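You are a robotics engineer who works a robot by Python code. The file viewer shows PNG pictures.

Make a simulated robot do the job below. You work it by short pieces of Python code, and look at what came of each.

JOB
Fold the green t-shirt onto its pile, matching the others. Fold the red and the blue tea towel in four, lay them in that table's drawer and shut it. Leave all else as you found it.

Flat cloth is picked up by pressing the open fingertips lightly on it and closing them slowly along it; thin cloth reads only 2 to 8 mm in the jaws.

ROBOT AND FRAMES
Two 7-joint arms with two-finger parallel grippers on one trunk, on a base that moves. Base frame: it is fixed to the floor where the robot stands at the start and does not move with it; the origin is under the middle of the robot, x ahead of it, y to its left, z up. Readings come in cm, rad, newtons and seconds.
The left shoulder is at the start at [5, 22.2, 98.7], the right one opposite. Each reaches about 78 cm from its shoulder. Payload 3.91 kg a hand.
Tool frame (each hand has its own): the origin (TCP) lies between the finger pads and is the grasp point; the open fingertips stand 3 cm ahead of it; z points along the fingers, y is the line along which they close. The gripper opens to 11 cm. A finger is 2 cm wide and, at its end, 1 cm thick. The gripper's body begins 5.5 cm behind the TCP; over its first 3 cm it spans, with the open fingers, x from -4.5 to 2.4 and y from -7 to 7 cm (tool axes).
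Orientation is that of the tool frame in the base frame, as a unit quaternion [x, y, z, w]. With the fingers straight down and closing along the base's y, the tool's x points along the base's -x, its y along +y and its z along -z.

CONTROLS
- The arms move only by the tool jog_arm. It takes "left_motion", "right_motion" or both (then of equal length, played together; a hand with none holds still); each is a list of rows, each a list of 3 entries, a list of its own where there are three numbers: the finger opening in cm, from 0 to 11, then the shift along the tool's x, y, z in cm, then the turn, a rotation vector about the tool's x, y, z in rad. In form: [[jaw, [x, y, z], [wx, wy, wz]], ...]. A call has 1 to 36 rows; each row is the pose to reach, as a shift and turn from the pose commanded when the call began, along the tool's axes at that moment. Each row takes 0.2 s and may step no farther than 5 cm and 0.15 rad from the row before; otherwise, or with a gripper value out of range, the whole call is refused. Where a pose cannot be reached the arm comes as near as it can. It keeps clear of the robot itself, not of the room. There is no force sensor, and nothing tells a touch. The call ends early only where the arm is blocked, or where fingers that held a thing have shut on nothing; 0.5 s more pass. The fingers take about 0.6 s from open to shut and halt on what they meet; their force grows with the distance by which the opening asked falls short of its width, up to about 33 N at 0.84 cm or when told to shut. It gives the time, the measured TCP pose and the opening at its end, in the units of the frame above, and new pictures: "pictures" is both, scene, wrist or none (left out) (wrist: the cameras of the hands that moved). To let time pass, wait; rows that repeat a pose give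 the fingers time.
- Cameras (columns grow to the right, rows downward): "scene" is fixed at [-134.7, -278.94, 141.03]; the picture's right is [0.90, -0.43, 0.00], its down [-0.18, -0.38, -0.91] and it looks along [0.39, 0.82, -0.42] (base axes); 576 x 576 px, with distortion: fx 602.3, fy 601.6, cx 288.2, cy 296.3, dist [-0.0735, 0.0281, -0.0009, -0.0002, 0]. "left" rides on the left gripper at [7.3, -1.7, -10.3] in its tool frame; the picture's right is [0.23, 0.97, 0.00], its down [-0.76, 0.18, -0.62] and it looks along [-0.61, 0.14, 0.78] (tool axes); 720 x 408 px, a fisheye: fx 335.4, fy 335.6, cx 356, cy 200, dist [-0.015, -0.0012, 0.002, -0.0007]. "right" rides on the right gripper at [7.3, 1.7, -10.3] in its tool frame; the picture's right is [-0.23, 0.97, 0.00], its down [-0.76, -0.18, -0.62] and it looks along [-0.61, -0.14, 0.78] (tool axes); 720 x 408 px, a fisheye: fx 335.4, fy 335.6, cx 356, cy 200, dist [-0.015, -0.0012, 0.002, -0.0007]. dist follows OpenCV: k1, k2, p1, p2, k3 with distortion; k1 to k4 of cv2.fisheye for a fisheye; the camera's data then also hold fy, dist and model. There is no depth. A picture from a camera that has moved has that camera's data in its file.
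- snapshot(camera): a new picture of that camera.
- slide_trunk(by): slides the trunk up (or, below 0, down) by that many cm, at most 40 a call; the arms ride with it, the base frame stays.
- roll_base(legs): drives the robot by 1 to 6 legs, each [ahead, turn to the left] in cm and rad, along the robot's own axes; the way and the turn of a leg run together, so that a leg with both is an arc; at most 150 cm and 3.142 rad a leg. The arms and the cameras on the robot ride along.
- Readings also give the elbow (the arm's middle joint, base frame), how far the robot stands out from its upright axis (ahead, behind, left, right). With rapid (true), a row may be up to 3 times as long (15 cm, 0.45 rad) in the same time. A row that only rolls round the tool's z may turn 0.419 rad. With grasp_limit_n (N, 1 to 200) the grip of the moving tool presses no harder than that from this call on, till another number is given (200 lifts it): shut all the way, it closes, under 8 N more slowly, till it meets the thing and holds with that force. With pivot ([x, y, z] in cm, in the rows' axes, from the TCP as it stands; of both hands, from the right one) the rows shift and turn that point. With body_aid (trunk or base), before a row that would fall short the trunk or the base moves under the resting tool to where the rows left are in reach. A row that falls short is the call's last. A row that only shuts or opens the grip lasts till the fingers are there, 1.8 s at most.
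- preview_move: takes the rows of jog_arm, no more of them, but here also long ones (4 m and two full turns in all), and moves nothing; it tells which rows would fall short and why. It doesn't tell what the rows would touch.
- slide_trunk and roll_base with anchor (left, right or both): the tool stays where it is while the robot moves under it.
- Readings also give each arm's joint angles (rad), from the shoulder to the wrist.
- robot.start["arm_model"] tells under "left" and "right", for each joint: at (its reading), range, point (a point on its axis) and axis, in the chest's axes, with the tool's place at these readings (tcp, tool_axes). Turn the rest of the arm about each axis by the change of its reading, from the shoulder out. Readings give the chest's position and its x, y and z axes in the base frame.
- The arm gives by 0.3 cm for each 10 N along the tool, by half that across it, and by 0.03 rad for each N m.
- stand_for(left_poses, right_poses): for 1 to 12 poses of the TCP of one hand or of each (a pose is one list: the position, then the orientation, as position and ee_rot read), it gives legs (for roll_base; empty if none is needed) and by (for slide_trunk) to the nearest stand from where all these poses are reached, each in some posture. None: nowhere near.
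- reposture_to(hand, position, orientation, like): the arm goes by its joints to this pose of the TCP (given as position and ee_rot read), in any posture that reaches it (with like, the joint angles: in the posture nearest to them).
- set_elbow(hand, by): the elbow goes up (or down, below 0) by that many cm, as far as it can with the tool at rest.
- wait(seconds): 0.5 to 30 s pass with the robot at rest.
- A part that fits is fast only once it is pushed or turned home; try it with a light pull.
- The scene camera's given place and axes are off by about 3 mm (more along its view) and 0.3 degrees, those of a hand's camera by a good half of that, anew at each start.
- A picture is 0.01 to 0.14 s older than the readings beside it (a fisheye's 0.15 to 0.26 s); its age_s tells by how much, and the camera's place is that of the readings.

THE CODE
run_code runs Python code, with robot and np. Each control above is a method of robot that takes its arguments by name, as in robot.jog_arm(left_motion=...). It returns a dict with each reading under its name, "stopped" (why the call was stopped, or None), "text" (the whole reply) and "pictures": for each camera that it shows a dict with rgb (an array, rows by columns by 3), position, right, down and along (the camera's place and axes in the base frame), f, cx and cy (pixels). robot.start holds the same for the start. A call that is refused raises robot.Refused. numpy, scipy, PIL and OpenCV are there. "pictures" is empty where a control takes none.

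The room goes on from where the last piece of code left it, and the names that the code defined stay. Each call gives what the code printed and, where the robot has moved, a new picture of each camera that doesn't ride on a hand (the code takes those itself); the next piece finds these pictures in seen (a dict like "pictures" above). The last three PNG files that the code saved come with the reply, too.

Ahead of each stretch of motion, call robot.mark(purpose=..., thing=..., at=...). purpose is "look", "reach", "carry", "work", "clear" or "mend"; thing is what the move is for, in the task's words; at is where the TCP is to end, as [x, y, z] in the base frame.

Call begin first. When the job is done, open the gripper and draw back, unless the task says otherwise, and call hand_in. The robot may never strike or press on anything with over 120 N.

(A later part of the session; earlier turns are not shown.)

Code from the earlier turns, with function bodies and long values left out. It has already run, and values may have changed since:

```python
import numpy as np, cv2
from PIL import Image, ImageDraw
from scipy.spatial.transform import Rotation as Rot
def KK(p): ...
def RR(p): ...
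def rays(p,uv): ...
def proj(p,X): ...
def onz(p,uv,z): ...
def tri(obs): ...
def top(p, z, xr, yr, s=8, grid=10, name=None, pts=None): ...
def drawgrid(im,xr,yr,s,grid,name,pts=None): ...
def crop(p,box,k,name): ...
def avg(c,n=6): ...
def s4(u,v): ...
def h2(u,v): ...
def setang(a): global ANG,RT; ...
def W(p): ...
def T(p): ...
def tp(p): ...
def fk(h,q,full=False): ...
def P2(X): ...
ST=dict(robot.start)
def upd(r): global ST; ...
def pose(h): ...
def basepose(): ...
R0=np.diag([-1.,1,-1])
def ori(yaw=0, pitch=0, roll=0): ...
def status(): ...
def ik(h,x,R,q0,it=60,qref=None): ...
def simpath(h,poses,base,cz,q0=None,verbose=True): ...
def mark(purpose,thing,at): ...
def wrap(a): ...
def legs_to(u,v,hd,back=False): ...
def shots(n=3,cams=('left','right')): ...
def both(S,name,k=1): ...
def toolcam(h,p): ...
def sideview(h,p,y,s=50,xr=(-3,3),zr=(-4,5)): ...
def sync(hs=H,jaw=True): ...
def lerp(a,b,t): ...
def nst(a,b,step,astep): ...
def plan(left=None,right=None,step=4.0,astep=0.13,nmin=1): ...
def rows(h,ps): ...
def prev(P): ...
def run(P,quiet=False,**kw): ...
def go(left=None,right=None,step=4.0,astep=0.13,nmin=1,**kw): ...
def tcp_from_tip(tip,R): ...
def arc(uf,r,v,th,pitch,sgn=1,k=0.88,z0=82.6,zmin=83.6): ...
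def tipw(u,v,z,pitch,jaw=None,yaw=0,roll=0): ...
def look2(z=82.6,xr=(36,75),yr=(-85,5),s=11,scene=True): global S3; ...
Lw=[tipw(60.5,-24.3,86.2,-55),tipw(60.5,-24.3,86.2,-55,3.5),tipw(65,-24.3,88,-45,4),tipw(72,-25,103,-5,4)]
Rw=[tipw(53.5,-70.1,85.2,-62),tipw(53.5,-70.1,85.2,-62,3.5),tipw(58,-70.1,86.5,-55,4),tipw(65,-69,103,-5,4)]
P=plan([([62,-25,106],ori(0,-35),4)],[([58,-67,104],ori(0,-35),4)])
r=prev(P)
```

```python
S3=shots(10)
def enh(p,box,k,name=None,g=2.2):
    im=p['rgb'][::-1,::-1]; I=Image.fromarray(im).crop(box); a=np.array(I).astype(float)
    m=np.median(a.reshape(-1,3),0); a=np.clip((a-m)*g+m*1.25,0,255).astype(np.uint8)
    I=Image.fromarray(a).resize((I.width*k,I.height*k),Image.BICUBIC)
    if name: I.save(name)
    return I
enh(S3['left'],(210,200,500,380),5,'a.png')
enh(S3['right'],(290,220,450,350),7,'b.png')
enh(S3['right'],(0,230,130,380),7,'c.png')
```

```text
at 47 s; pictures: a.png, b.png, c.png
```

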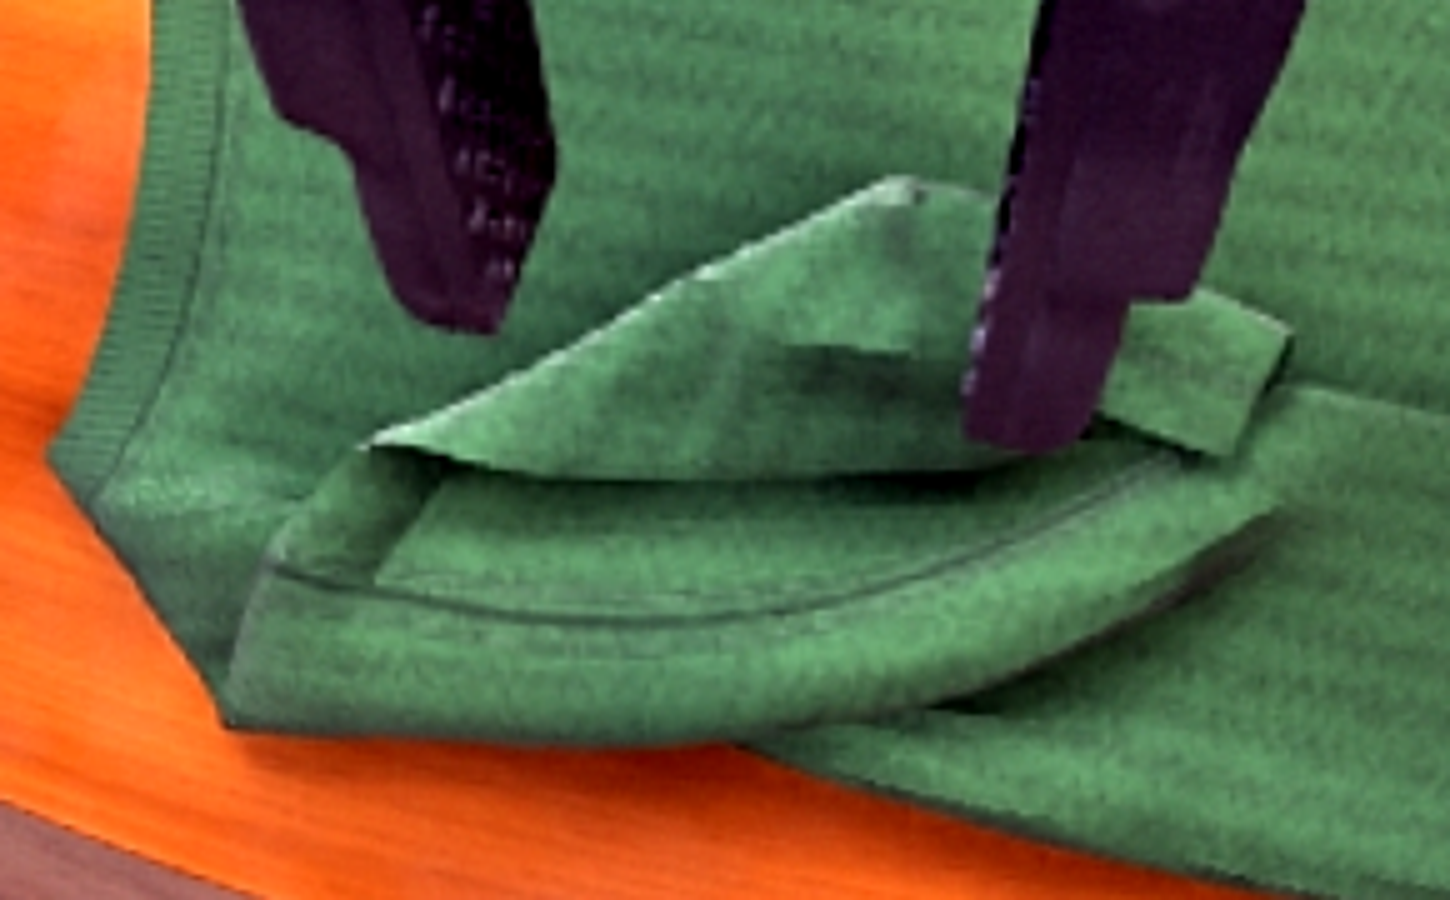

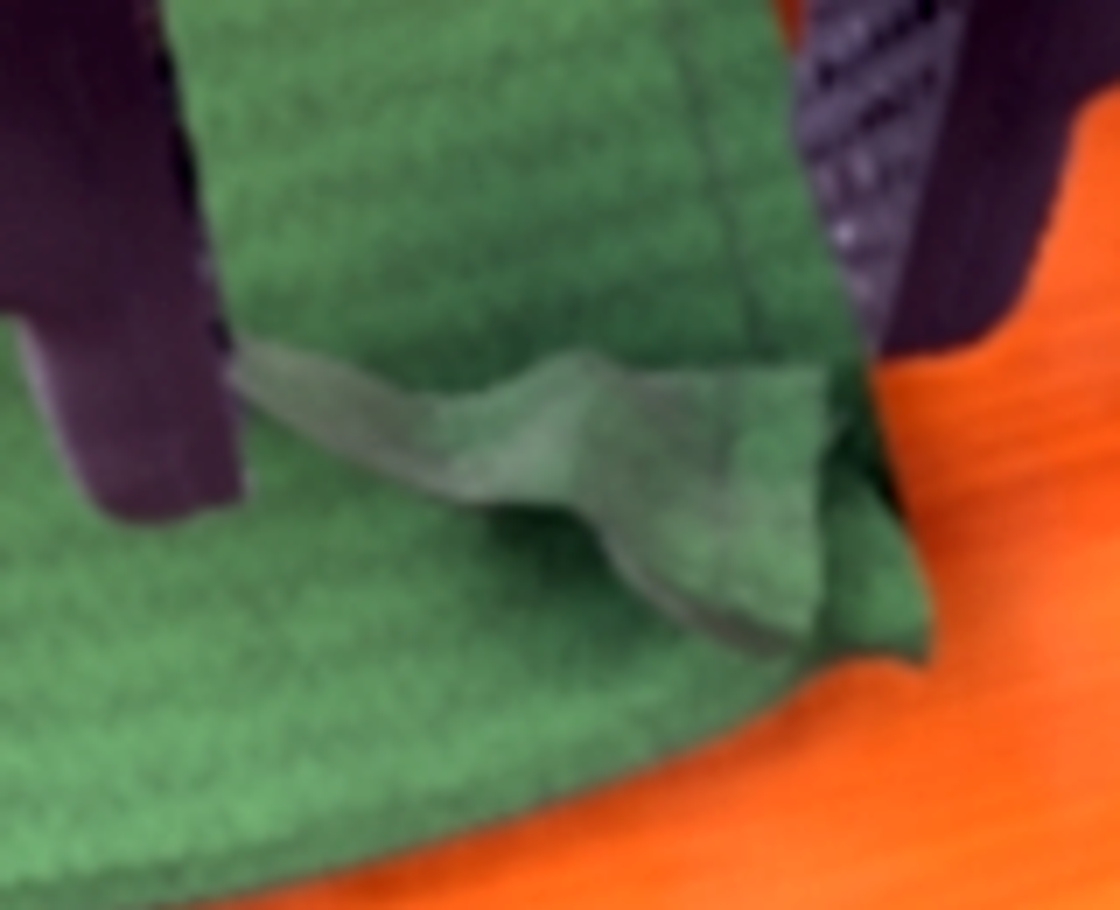

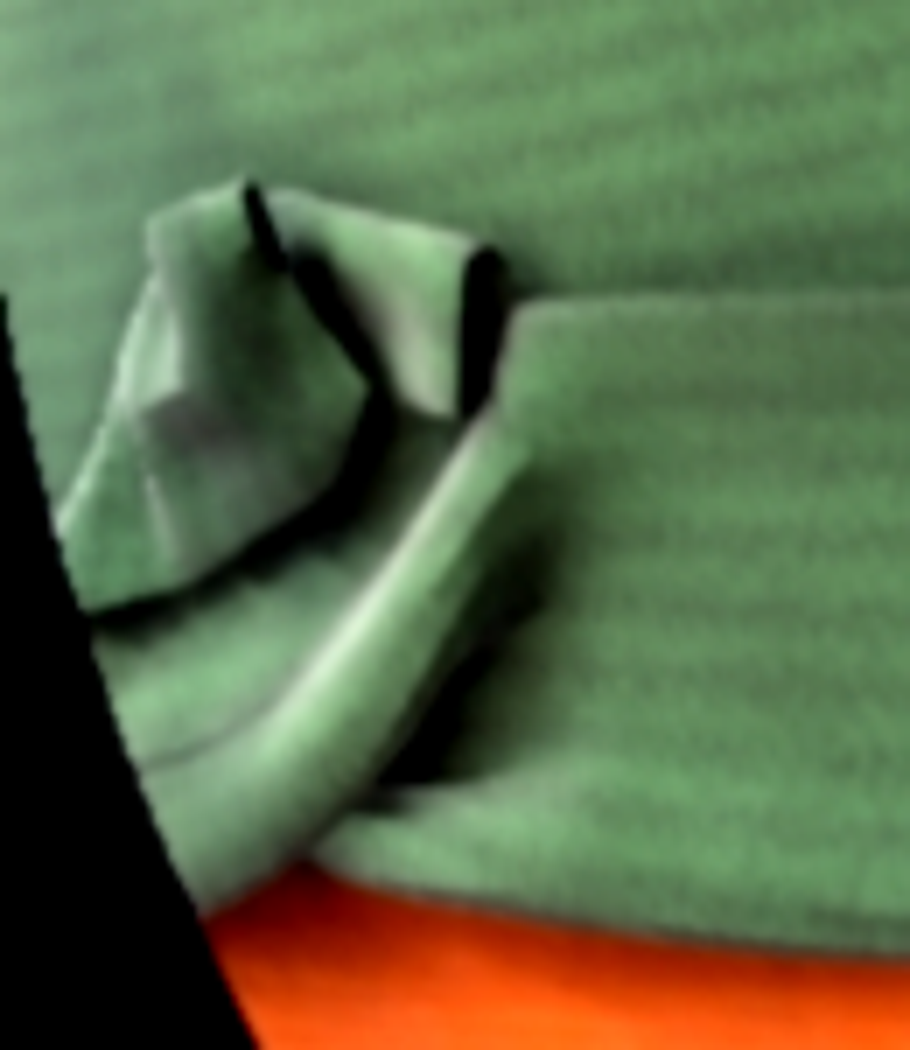

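```python
def E(box,k,u,v):  # pixel in enlarged, rotated crop -> raw pixel
    return (719-(box[0]+(u+0.5)/k-0.5), 407-(box[1]+(v+0.5)/k-0.5))
bl=(210,200,500,380); br=(0,230,130,380)
for n,a,b in [('apex',(912,185),(245,180)),('B',(1232,455),(455,415)),('Bfold',(1293,335),(485,248)),('armpit',(1295,385),(520,305)),('pleat end',(1270,512),(525,465)),('cross',(730,742),(303,858)),('crease',(790,348),(140,408))]:
    print(n,tri([(S3['left'],E(bl,5,*a)),(S3['right'],E(br,7,*b))]))
for z in(83.5,84.5): print(z,onz(S3['right'],[E(br,7,372,385),E(br,7,340,475)],z))
bb=(290,220,450,350)
for z in(83.5,84.5,85.5): print(z,onz(S3['right'],[E(bb,7,800,655),E(bb,7,580,505),E(bb,7,828,368),E(bb,7,925,665)],z))
enh(S3['left'],(620,280,710,400),8,'a.png',g=1.6)
```

```text
apex (array([ 61.2 , -25.19,  82.45]), [0.01, 0.01])
B (array([ 56.64, -32.84,  84.41]), [0.29, 0.29])
Bfold (array([ 59.31, -33.74,  83.66]), [0.23, 0.23])
armpit (array([ 58.25, -34.09,  83.29]), [0.22, 0.22])
pleat end (array([ 55.56, -34.01,  83.93]), [0.23, 0.23])
cross (array([ 48.29, -23.72,  83.84]), [0.16, 0.16])
crease (array([ 57.39, -23.49,  85.22]), [0.2, 0.2])
83.5 [[ 57.01 -29.53  83.5 ]
 [ 55.46 -27.94  83.5 ]]
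84.5 [[ 57.04 -30.61  84.5 ]
 [ 55.53 -29.06  84.5 ]]
83.5 [[ 48.05 -72.14  83.5 ]
 [ 51.03 -69.35  83.5 ]
 [ 52.22 -73.31  83.5 ]
 [ 47.4  -73.99  83.5 ]]
84.5 [[ 48.35 -71.93  84.5 ]
 [ 51.24 -69.23  84.5 ]
 [ 52.39 -73.07  84.5 ]
 [ 47.72 -73.73  84.5 ]]
85.5 [[ 48.65 -71.72  85.5 ]
 [ 51.45 -69.1   85.5 ]
 [ 52.57 -72.82  85.5 ]
 [ 48.04 -73.47  85.5 ]]
at 47 s; pictures: a.png
```

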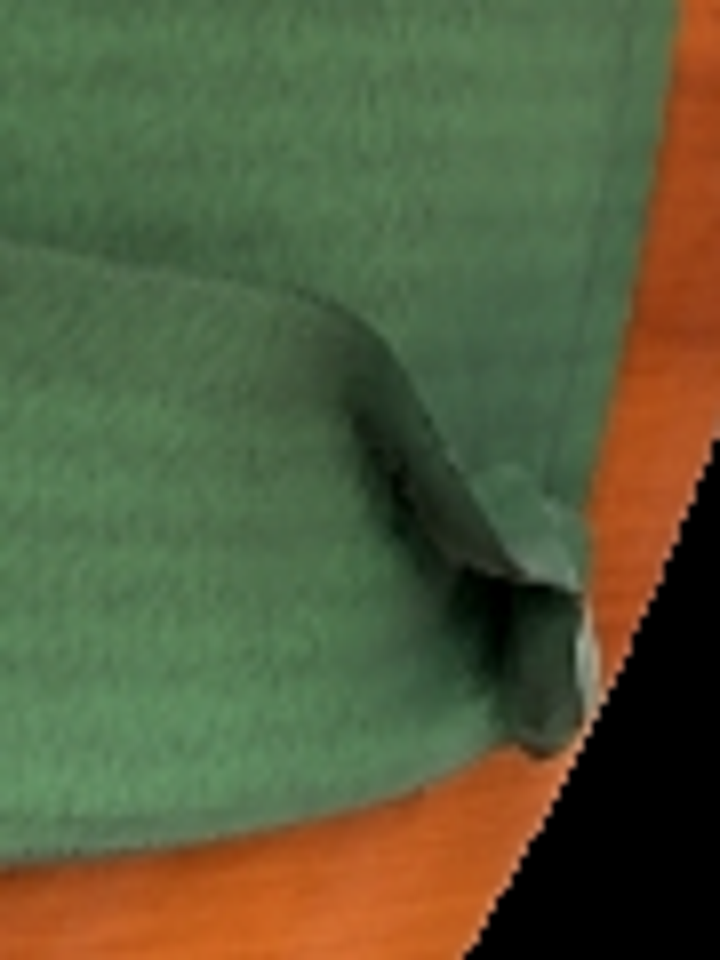

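```python
Lw=[tipw(53.2,-26,88,0,6,yaw=18),tipw(53.2,-26,83.3,0,6,yaw=18),tipw(59,-25.5,83.2,0,6,yaw=18),tipw(70,-24.5,83.1,0,6,yaw=10),tipw(68,-24.5,95,-25,4,yaw=0)]
Rw=[tipw(48.5,-67.6,88,0,0),tipw(48.5,-67.6,83.4,0,0),tipw(52.5,-71.3,83.2,0,0),tipw(59,-72.3,83.1,0,0),tipw(58,-70,95,-25,4)]
P=plan(Lw,Rw,step=[4,2,1.3,1.5,4])
r=prev(P)
if 'every row' in r['text']:
    mark('mend','green t-shirt',Lw[3][0])
    run(P); look2(xr=(36,85),s=11,scene=False)
```

```text
26 rows; right hand would fall short: row 6, 7 (row 6: joint 4 at its end (1 is at the shoulder); short by 1.0 cm and 0.035 rad; another posture of the arm reaches the last pose; with body_aid the robot looks for a place from which the rows are in reach)
at 47 s; pictures: scene
```

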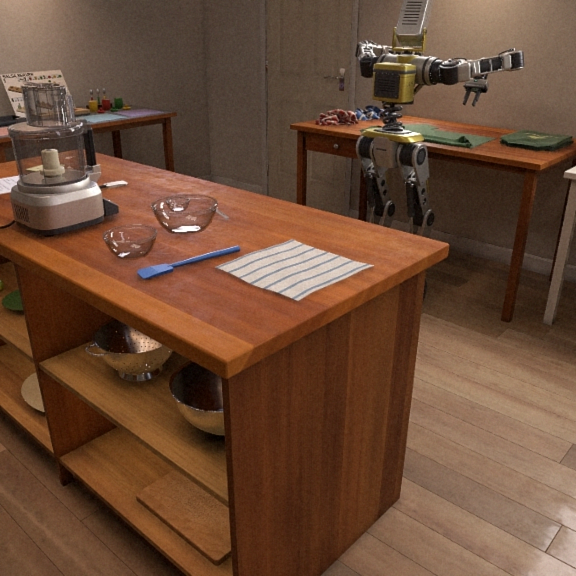

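```python
Rw=[tipw(48.5,-67.6,88,-14,0),tipw(48.5,-67.6,83.6,-8,0),tipw(52.5,-71.3,83.3,-4,0),tipw(59,-72.3,83.1,0,0),tipw(58,-70,95,-25,4)]
P=plan(Lw,Rw,step=[4,2,1.3,1.5,4])
r=prev(P)
if 'every row' in r['text']:
    mark('mend','green t-shirt',Lw[3][0])
    run(P); look2(xr=(36,85),s=11,scene=False)
```

```text
26 rows; every row is in reach
err {'left': array([-0.04, -0.  , -0.1 ]), 'right': array([-0.02,  0.04,  0.06])} open [4.0, 4.0] cz 118.43
at 54 s; pictures: scene, a.png, b.png
```

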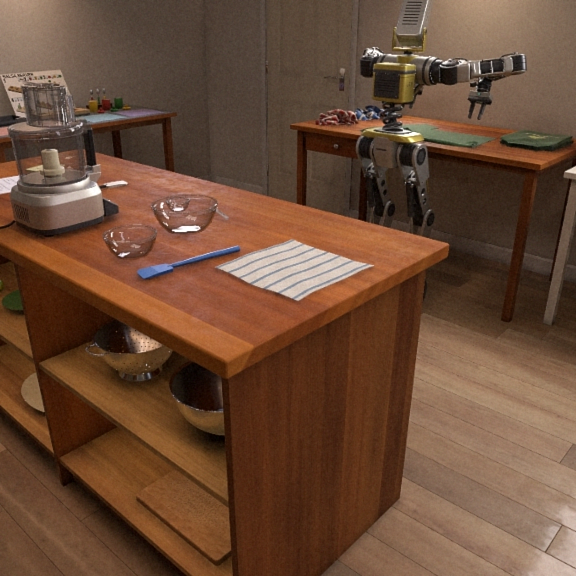

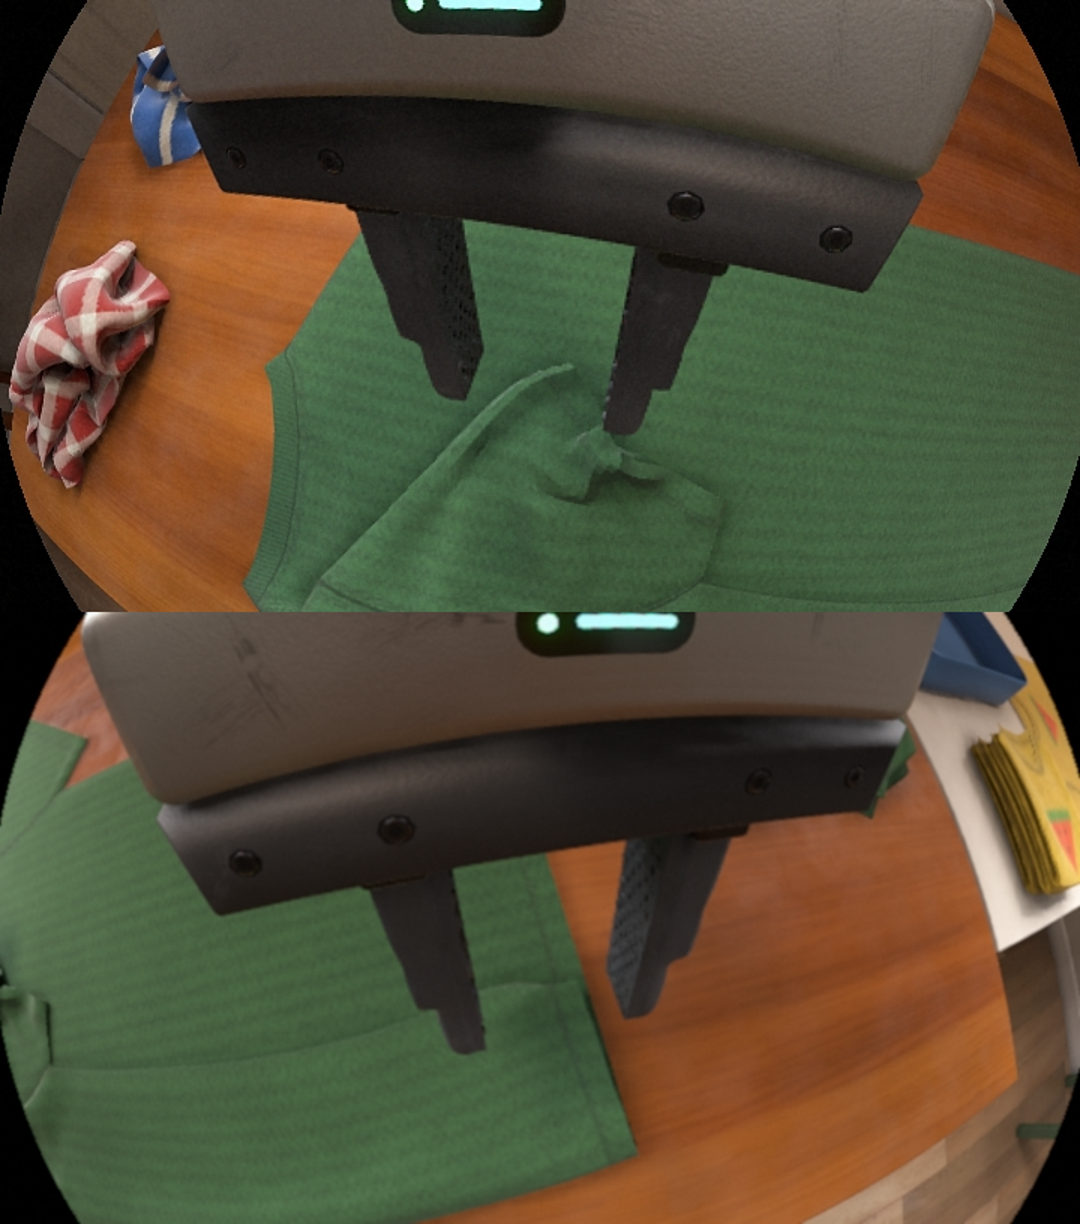

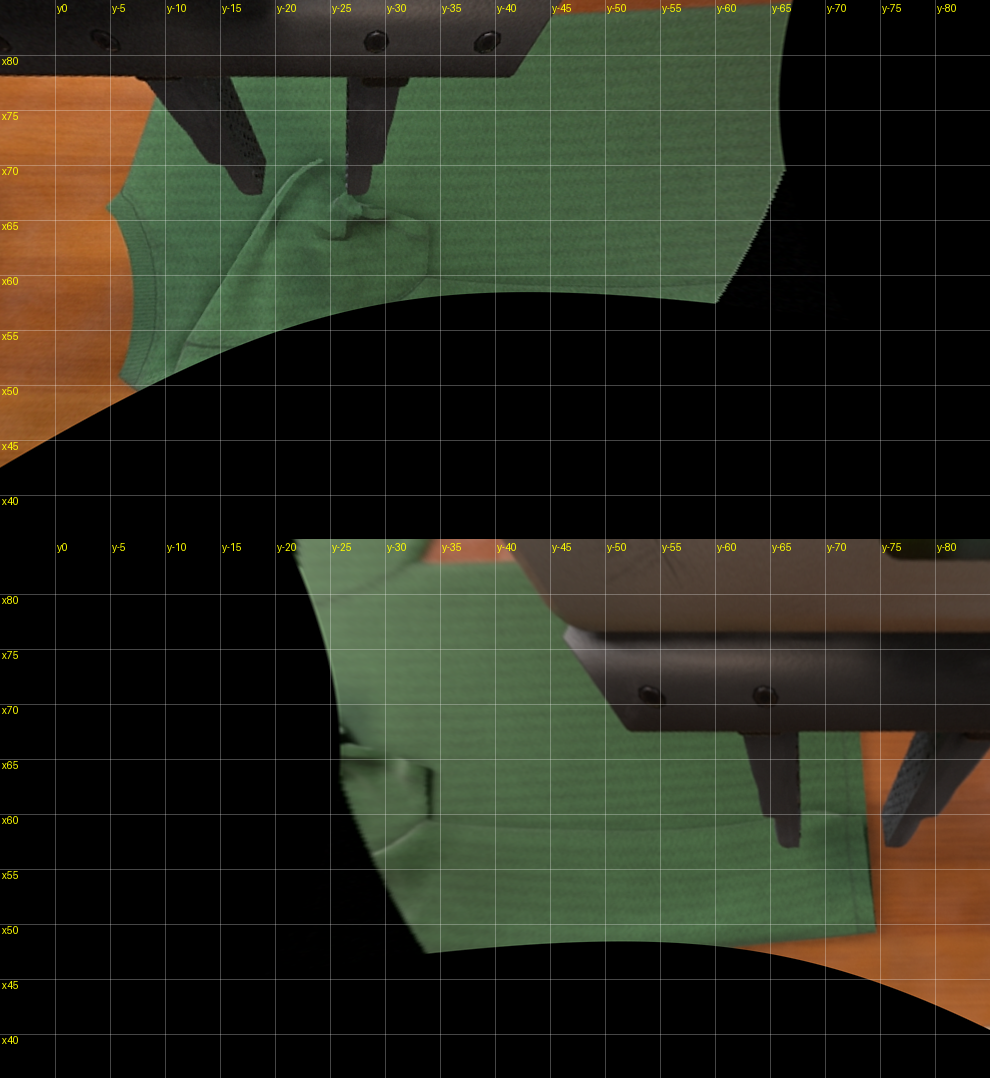

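```python
def ori2(yaw,lean,pitch=0):
    # lean: turn about the finger-width axis (fingers lean toward tool +y if >0); pitch about the closing axis first
    return Rot.from_euler('z',yaw,degrees=True).as_matrix()@Rot.from_euler('x',lean,degrees=True).as_matrix()@Rot.from_euler('y',-pitch,degrees=True).as_matrix()@R0
def tw(tip,R,jaw=None): return (tcp_from_tip(tip,R),R,jaw)
def lowest(p,R,jaw=4):
    pts={'tip':[[x,y,3] for x in(-1,1) for y in(-jaw/2-.7,jaw/2+.7)],'body':[[x,y,z] for x in(-4.5,2.4) for y in(-7,7) for z in(-5.5,-8.5)]+[[x,y,-12] for x in(-6,3) for y in(-7,7)],'cam':[[x,y,z] for x in(5,10) for y in(-4,4) for z in(-13,-8)]}
    return {k:round(float(((np.array(v)@R.T)+p)[:,2].min()),1) for k,v in pts.items()}
for yw,pt in((57,35),(-123,-35)):
    s=1 if pt>0 else -1
    Lp=[tw([92.5,-23,82.7],ori2(yw,0,pt)),tw([87,-23,95],ori2(yw+15,-10*s,pt)),tw([73.7,-23,100],ori2(yw+30,-25*s,pt)),tw([60,-23,95],ori2(yw+45,-35*s,pt)),tw([56,-23,86],ori2(yw+55,-45*s,pt))]
    simpath('left',[(a,b) for a,b,c in Lp],(28.6,-47,0),110); print(lowest(*Lp[0][:2]),lowest(*Lp[-1][:2],jaw=2))
Rp=[tw([82.2,-70.5,82.3],ori2(90,0)),tw([75.3,-70.5,89],ori2(90,-20)),tw([69,-70.5,84.5],ori2(90,-45))]
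simpath('right',[(a,b) for a,b,c in Rp],(28.6,-47,0),110); print(lowest(*Rp[-1][:2],jaw=2))
```

```text
left [ 91.59 -24.4   85.08] err 0.0 0.00 [ 1.62  0.26 -2.07  0.97  1.26 -1.31  1.84] elbow [ 62.83 -18.83 110.42]
left [ 86.09 -24.45  97.34] err 0.0 0.00 [ 1.88  0.44 -1.97  1.39  1.3  -1.59  2.23] elbow [ 60.22 -13.72 117.68]
left [ 72.61 -24.61 102.15] err 0.0 0.00 [ 2.08  0.64 -1.93  2.04  1.35 -1.84  2.93] elbow [ 55.78  -8.45 121.47]
left [ 59.01 -24.91  96.95] err 0.1 0.84 [ 2.19  0.45 -2.13  2.48  1.58 -1.82  2.98] elbow [ 56.64 -13.26 125.04]
left [ 55.07 -25.17  87.68] err 10.2 1.35 [ 1.27  0.43 -1.95  2.49  0.89 -1.99  2.98] elbow [ 59.93 -13.97 101.06]
{'tip': 82.0, 'body': 88.2, 'cam': 85.9} {'tip': 84.3, 'body': 84.9, 'cam': 85.4}
left [ 91.59 -24.4   85.08] err 0.0 0.00 [ 1.62  0.26 -2.06  0.98  1.26 -1.31 -1.3 ] elbow [ 62.82 -18.78 110.36]
left [ 86.09 -24.45  97.34] err 0.0 0.00 [ 1.88  0.44 -1.97  1.39  1.3  -1.59 -0.91] elbow [ 60.22 -13.7  117.67]
left [ 72.61 -24.61 102.15] err 0.0 0.00 [ 2.1   0.64 -1.95  2.04  1.36 -1.82 -0.21] elbow [ 55.64  -8.61 121.95]
left [ 59.01 -24.91  96.95] err 0.0 0.00 [ 2.13  0.48 -2.07  2.48  1.56 -1.88  0.69] elbow [ 57.21 -12.5  123.48]
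left [ 55.07 -25.17  87.68] err 0.0 0.00 [ 1.86  0.15 -2.32  2.44  1.46 -1.82  1.31] elbow [ 62.42 -21.66 117.04]
{'tip': 82.0, 'body': 87.0, 'cam': 94.5} {'tip': 84.3, 'body': 84.1, 'cam': 91.5}
right [ 82.2 -70.5  85.2] err 0.0 1.09 [ 1.53  0.66 -1.71  1.31 -1.56  1.41 -2.98] elbow [ 58.25 -85.98 108.84]
right [ 74.31 -70.5   91.73] err 0.0 0.62 [ 2.1   0.92 -2.23  2.03 -1.72  1.06 -2.98] elbow [ 50.82 -92.03 118.54]
right [ 66.95 -70.5   86.55] err 0.2 0.02 [ 1.78  1.17 -2.3   2.49 -2.82  1.17 -2.98] elbow [ 46.53 -96.07 111.4 ]
{'tip': 83.2, 'body': 85.5, 'cam': 89.4}
at 54 s; pictures: none, as the robot has not moved
```

```python
mark('reach','green t-shirt',[91.6,-24.4,85])
upd(robot.roll_base(legs=[[4,0]])); sync(jaw=False); print(basepose(),ST['stopped'])
RL=ori2(-123,0,-35); RRr=ori2(-88,0,0)
P=plan([tw([93.4,-23.6,88],RL,4)],[tw([83.4,-70.0,88],RRr,4)],astep=0.145)
r=prev(P)
if 'every row' in r['text']:
    run(P); status(); look2(z=82.3,xr=(70,105),s=11,scene=True)
```

```text
[ 28.66 -46.9   -0.33] None
15 rows; every row is in reach
err {'left': array([-0.01,  0.01,  0.12]), 'right': array([0.01, 0.01, 0.  ])} open [4.0, 4.0] cz 118.55
t 58.9 base [ 28.69 -46.9   -0.33] chest z 118.55 stopped None
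left [ 92.48 -24.98  90.5 ] z-axis [ 0.31  0.48 -0.82] y-axis [ 0.84 -0.54 -0.  ] open 4.0 q [ 1.56  0.18 -2.14  0.83  1.31 -1.23 -1.33] elb [ 63.12 -21.38 117.  ]
right [ 83.41 -69.99  90.9 ] z-axis [ 0.  0. -1.] y-axis [1.   0.03 0.  ] open 4.0 q [ 1.68  0.52 -2.09  1.19 -1.29  1.18 -1.03] elb [ 59.79 -83.   120.4 ]
at 59 s; pictures: scene, a.png, b.png, s.png
```

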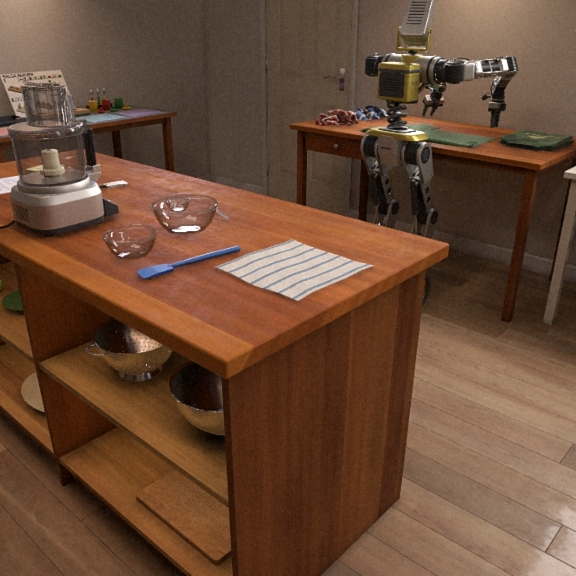

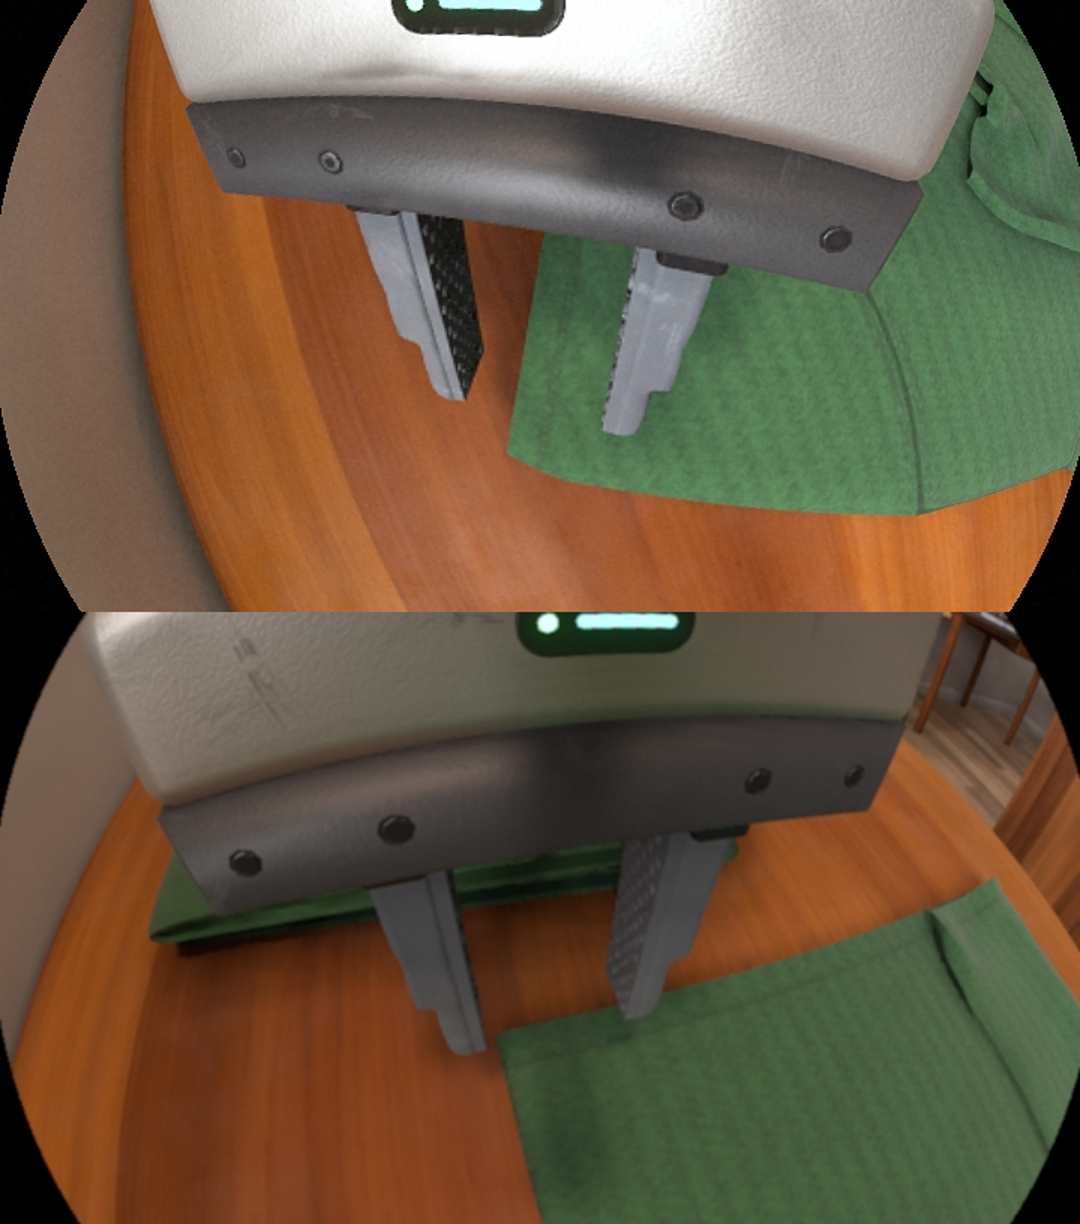

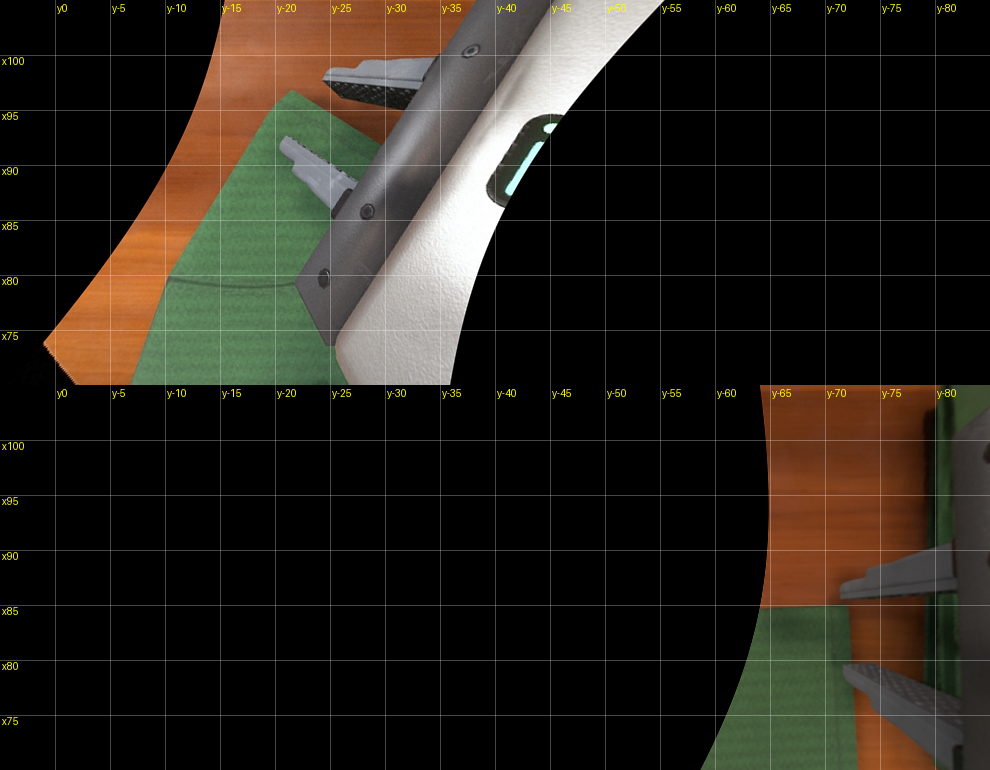

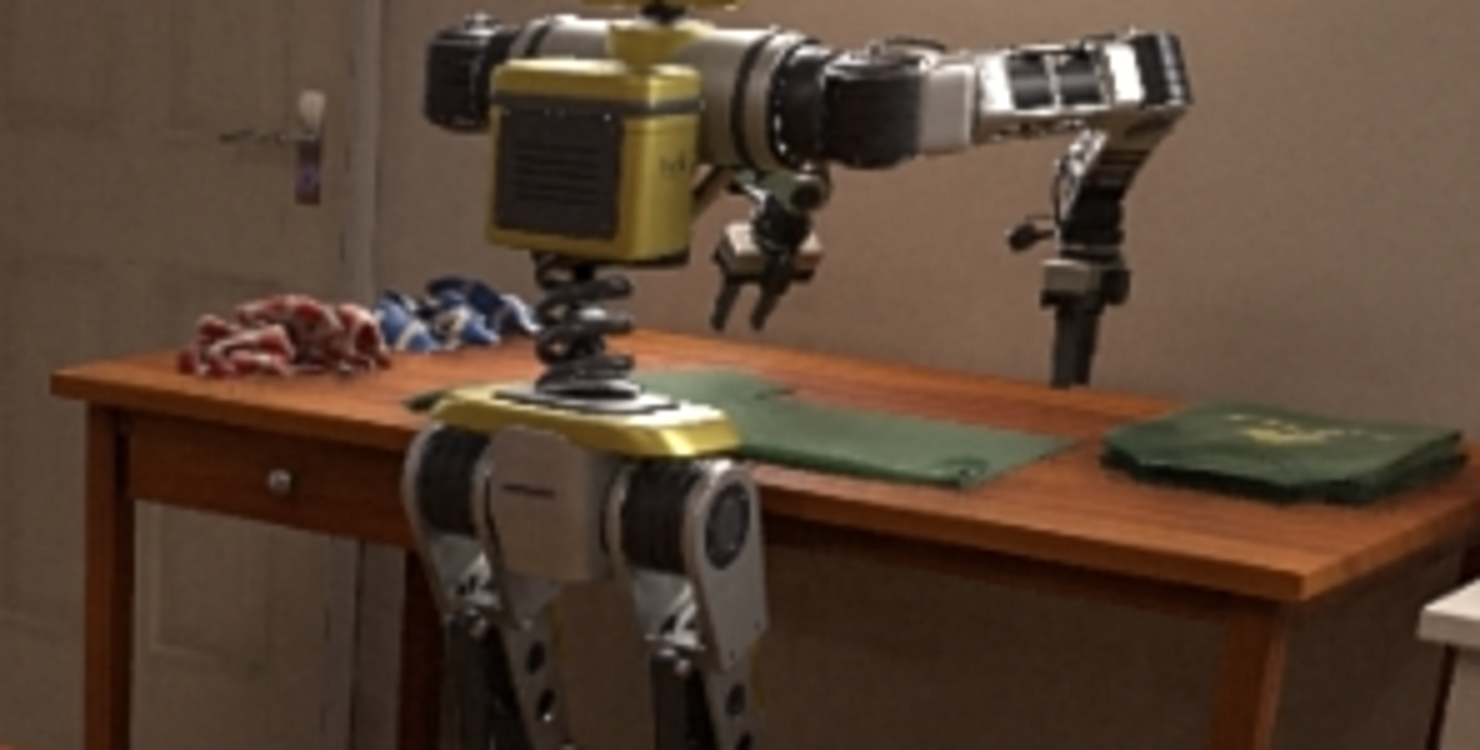

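```python
RL=ori2(-121.5,-2.5,-35); RRr=ori2(-88,-2.5,0)
tL=np.array([94.75,-23.1,82.5]); tR=np.array([84.2,-70.3,81.92])
up=np.array([0,0,1.])
def hy(R): y=R[:,1].copy(); y[2]=0; return y/np.linalg.norm(y)
P=plan([tw(tL+up*1.2,RL,4),tw(tL,RL,4)],[tw(tR+up*1.2,RRr,4),tw(tR,RRr,4)],step=[2.5,0.6])
r=prev(P)
if 'every row' in r['text']:
    run(P)
    tL2=tL-hy(RL)*1.8+up*0.05; tR2=tR-hy(RRr)*1.8+up*0.05
    mark('work','green t-shirt',tL2+up*3)
    go([tw(tL2,RL,0),(None,None,0)],[tw(tR2,RRr,0),(None,None,0)],nmin=[8,1])
    S3=shots(2); both(S3,'a.png',1.5)
```

```text
4 rows; every row is in reach
err {'left': array([-0.23, -0.01,  0.25]), 'right': array([-0.02,  0.  ,  0.28])} open [4.0, 4.03] cz 118.38
err {'left': array([-0.07, -0.01,  0.27]), 'right': array([0.09, 0.06, 0.32])} open [0.23, 0.28] cz 118.46
at 62 s; pictures: scene, a.png
```

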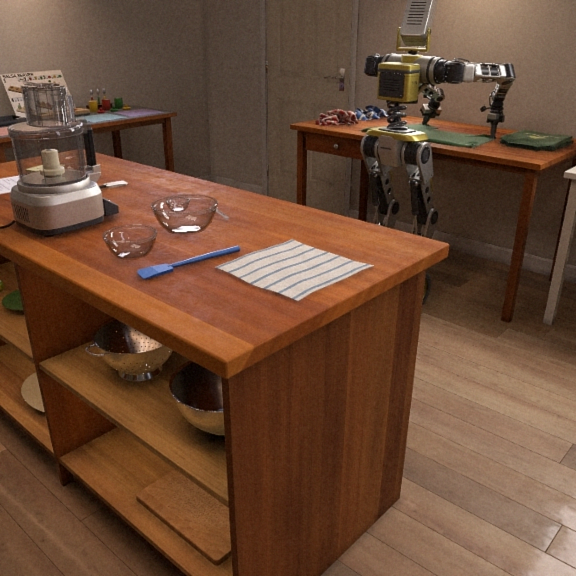

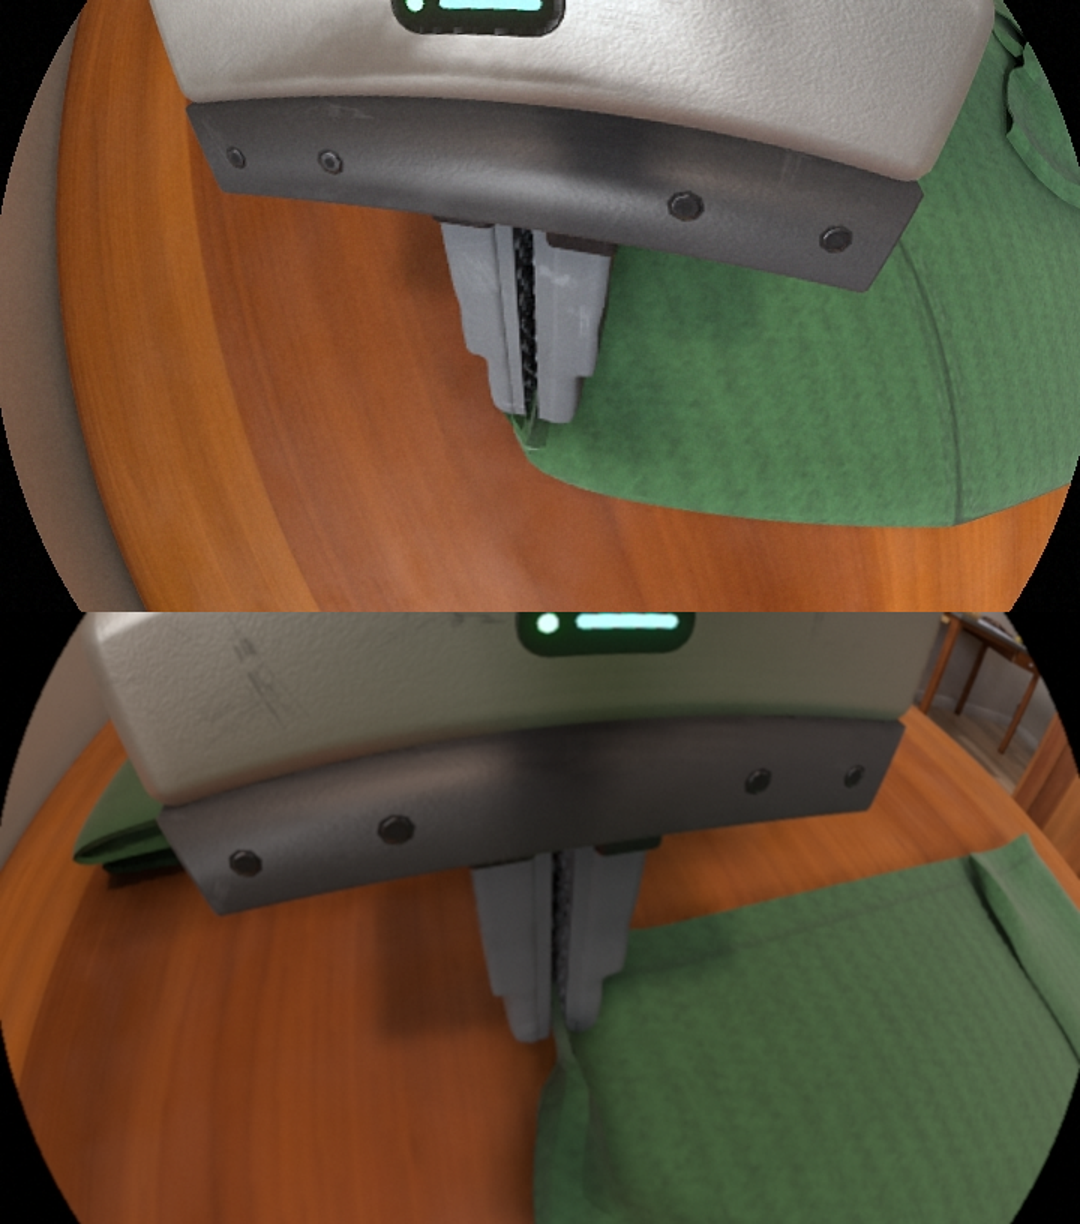

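```python
Lw=[];Rw=[]
for th in(12,30,50,70,90,110,130,145,158):
    t=np.radians(th); f=th/158
    Lw.append(tw([73.7+19.3*np.cos(t)*(1 if th<90 else 0.97),-22.2-1.2*f,82.8+0.9*19.3*np.sin(t)*(1 if th<=110 else 0.9)],ori2(-121.5+57*f,-2.5+43*f,-35+13*f)))
    Rw.append(tw([75.3+7.1*np.cos(t)*(1 if th<90 else 0.95),-70.4-0.4*f,82.6+0.92*7.1*np.sin(t)],ori2(-88,-2.5+45*f,0)))
P=plan(Lw,Rw,step=2.6)
r=prev(P)
if 'every row' in r['text']:
    mark('work','green t-shirt',Lw[-1][0])
    run(P); status(); look2(xr=(40,85),s=11)
```

```text
24 rows; right hand would fall short: row 23, 24 (row 23: joint 5 at its end (1 is at the shoulder); short by 0.4 cm and 0.017 rad; another posture of the arm reaches the last pose; with body_aid the robot looks for a place from which the rows are in reach)
at 62 s; pictures: scene
```

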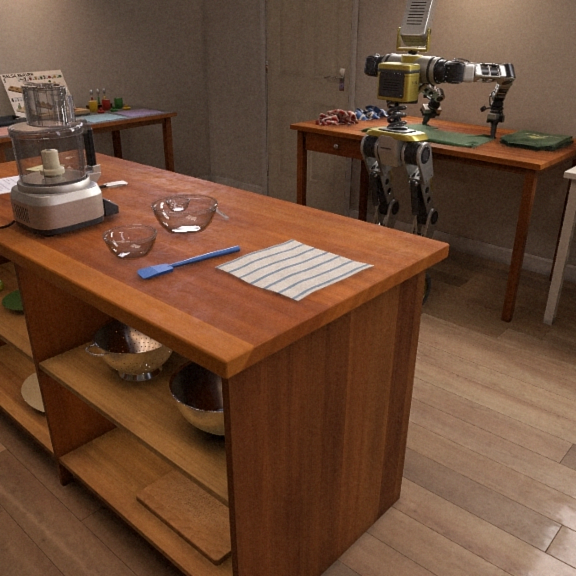

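```python
Rw=[]
for th in(12,30,50,70,90,110,130,145,158):
    t=np.radians(th); f=th/158
    Rw.append(tw([75.3+7.1*np.cos(t)*(1 if th<90 else 0.95),-70.4-0.4*f,82.6+0.92*7.1*np.sin(t)],ori2(-88,-2.5+38*f,0)))
P=plan(Lw,Rw,step=2.6)
r=prev(P)
if 'every row' in r['text']:
    mark('work','green t-shirt',Lw[-1][0])
    run(P); status(); look2(xr=(40,85),s=11)
```

```text
24 rows; every row is in reach
err {'left': array([-0.07, -0.04,  0.12]), 'right': array([-0.05,  0.03, -0.02])} open [0.23, 0.25] cz 118.48
t 67.6 base [ 28.69 -46.9   -0.33] chest z 118.48 stopped None
left [ 55.17 -25.17  90.82] z-axis [ 0.38  0.6  -0.71] y-axis [0.69 0.33 0.65] open 0.23 q [ 1.62  0.37 -2.33  2.46  1.04 -1.88  1.24] elb [ 61.82 -15.65 118.5 ]
right [ 67.31 -70.83  87.39] z-axis [ 0.58  0.02 -0.81] y-axis [0.81 0.03 0.58] open 0.25 q [ 1.47  1.11 -2.13  2.29 -2.76  1.04  0.03] elb [ 47.68 -95.52 115.9 ]
at 68 s; pictures: scene, a.png, b.png, s.png
```

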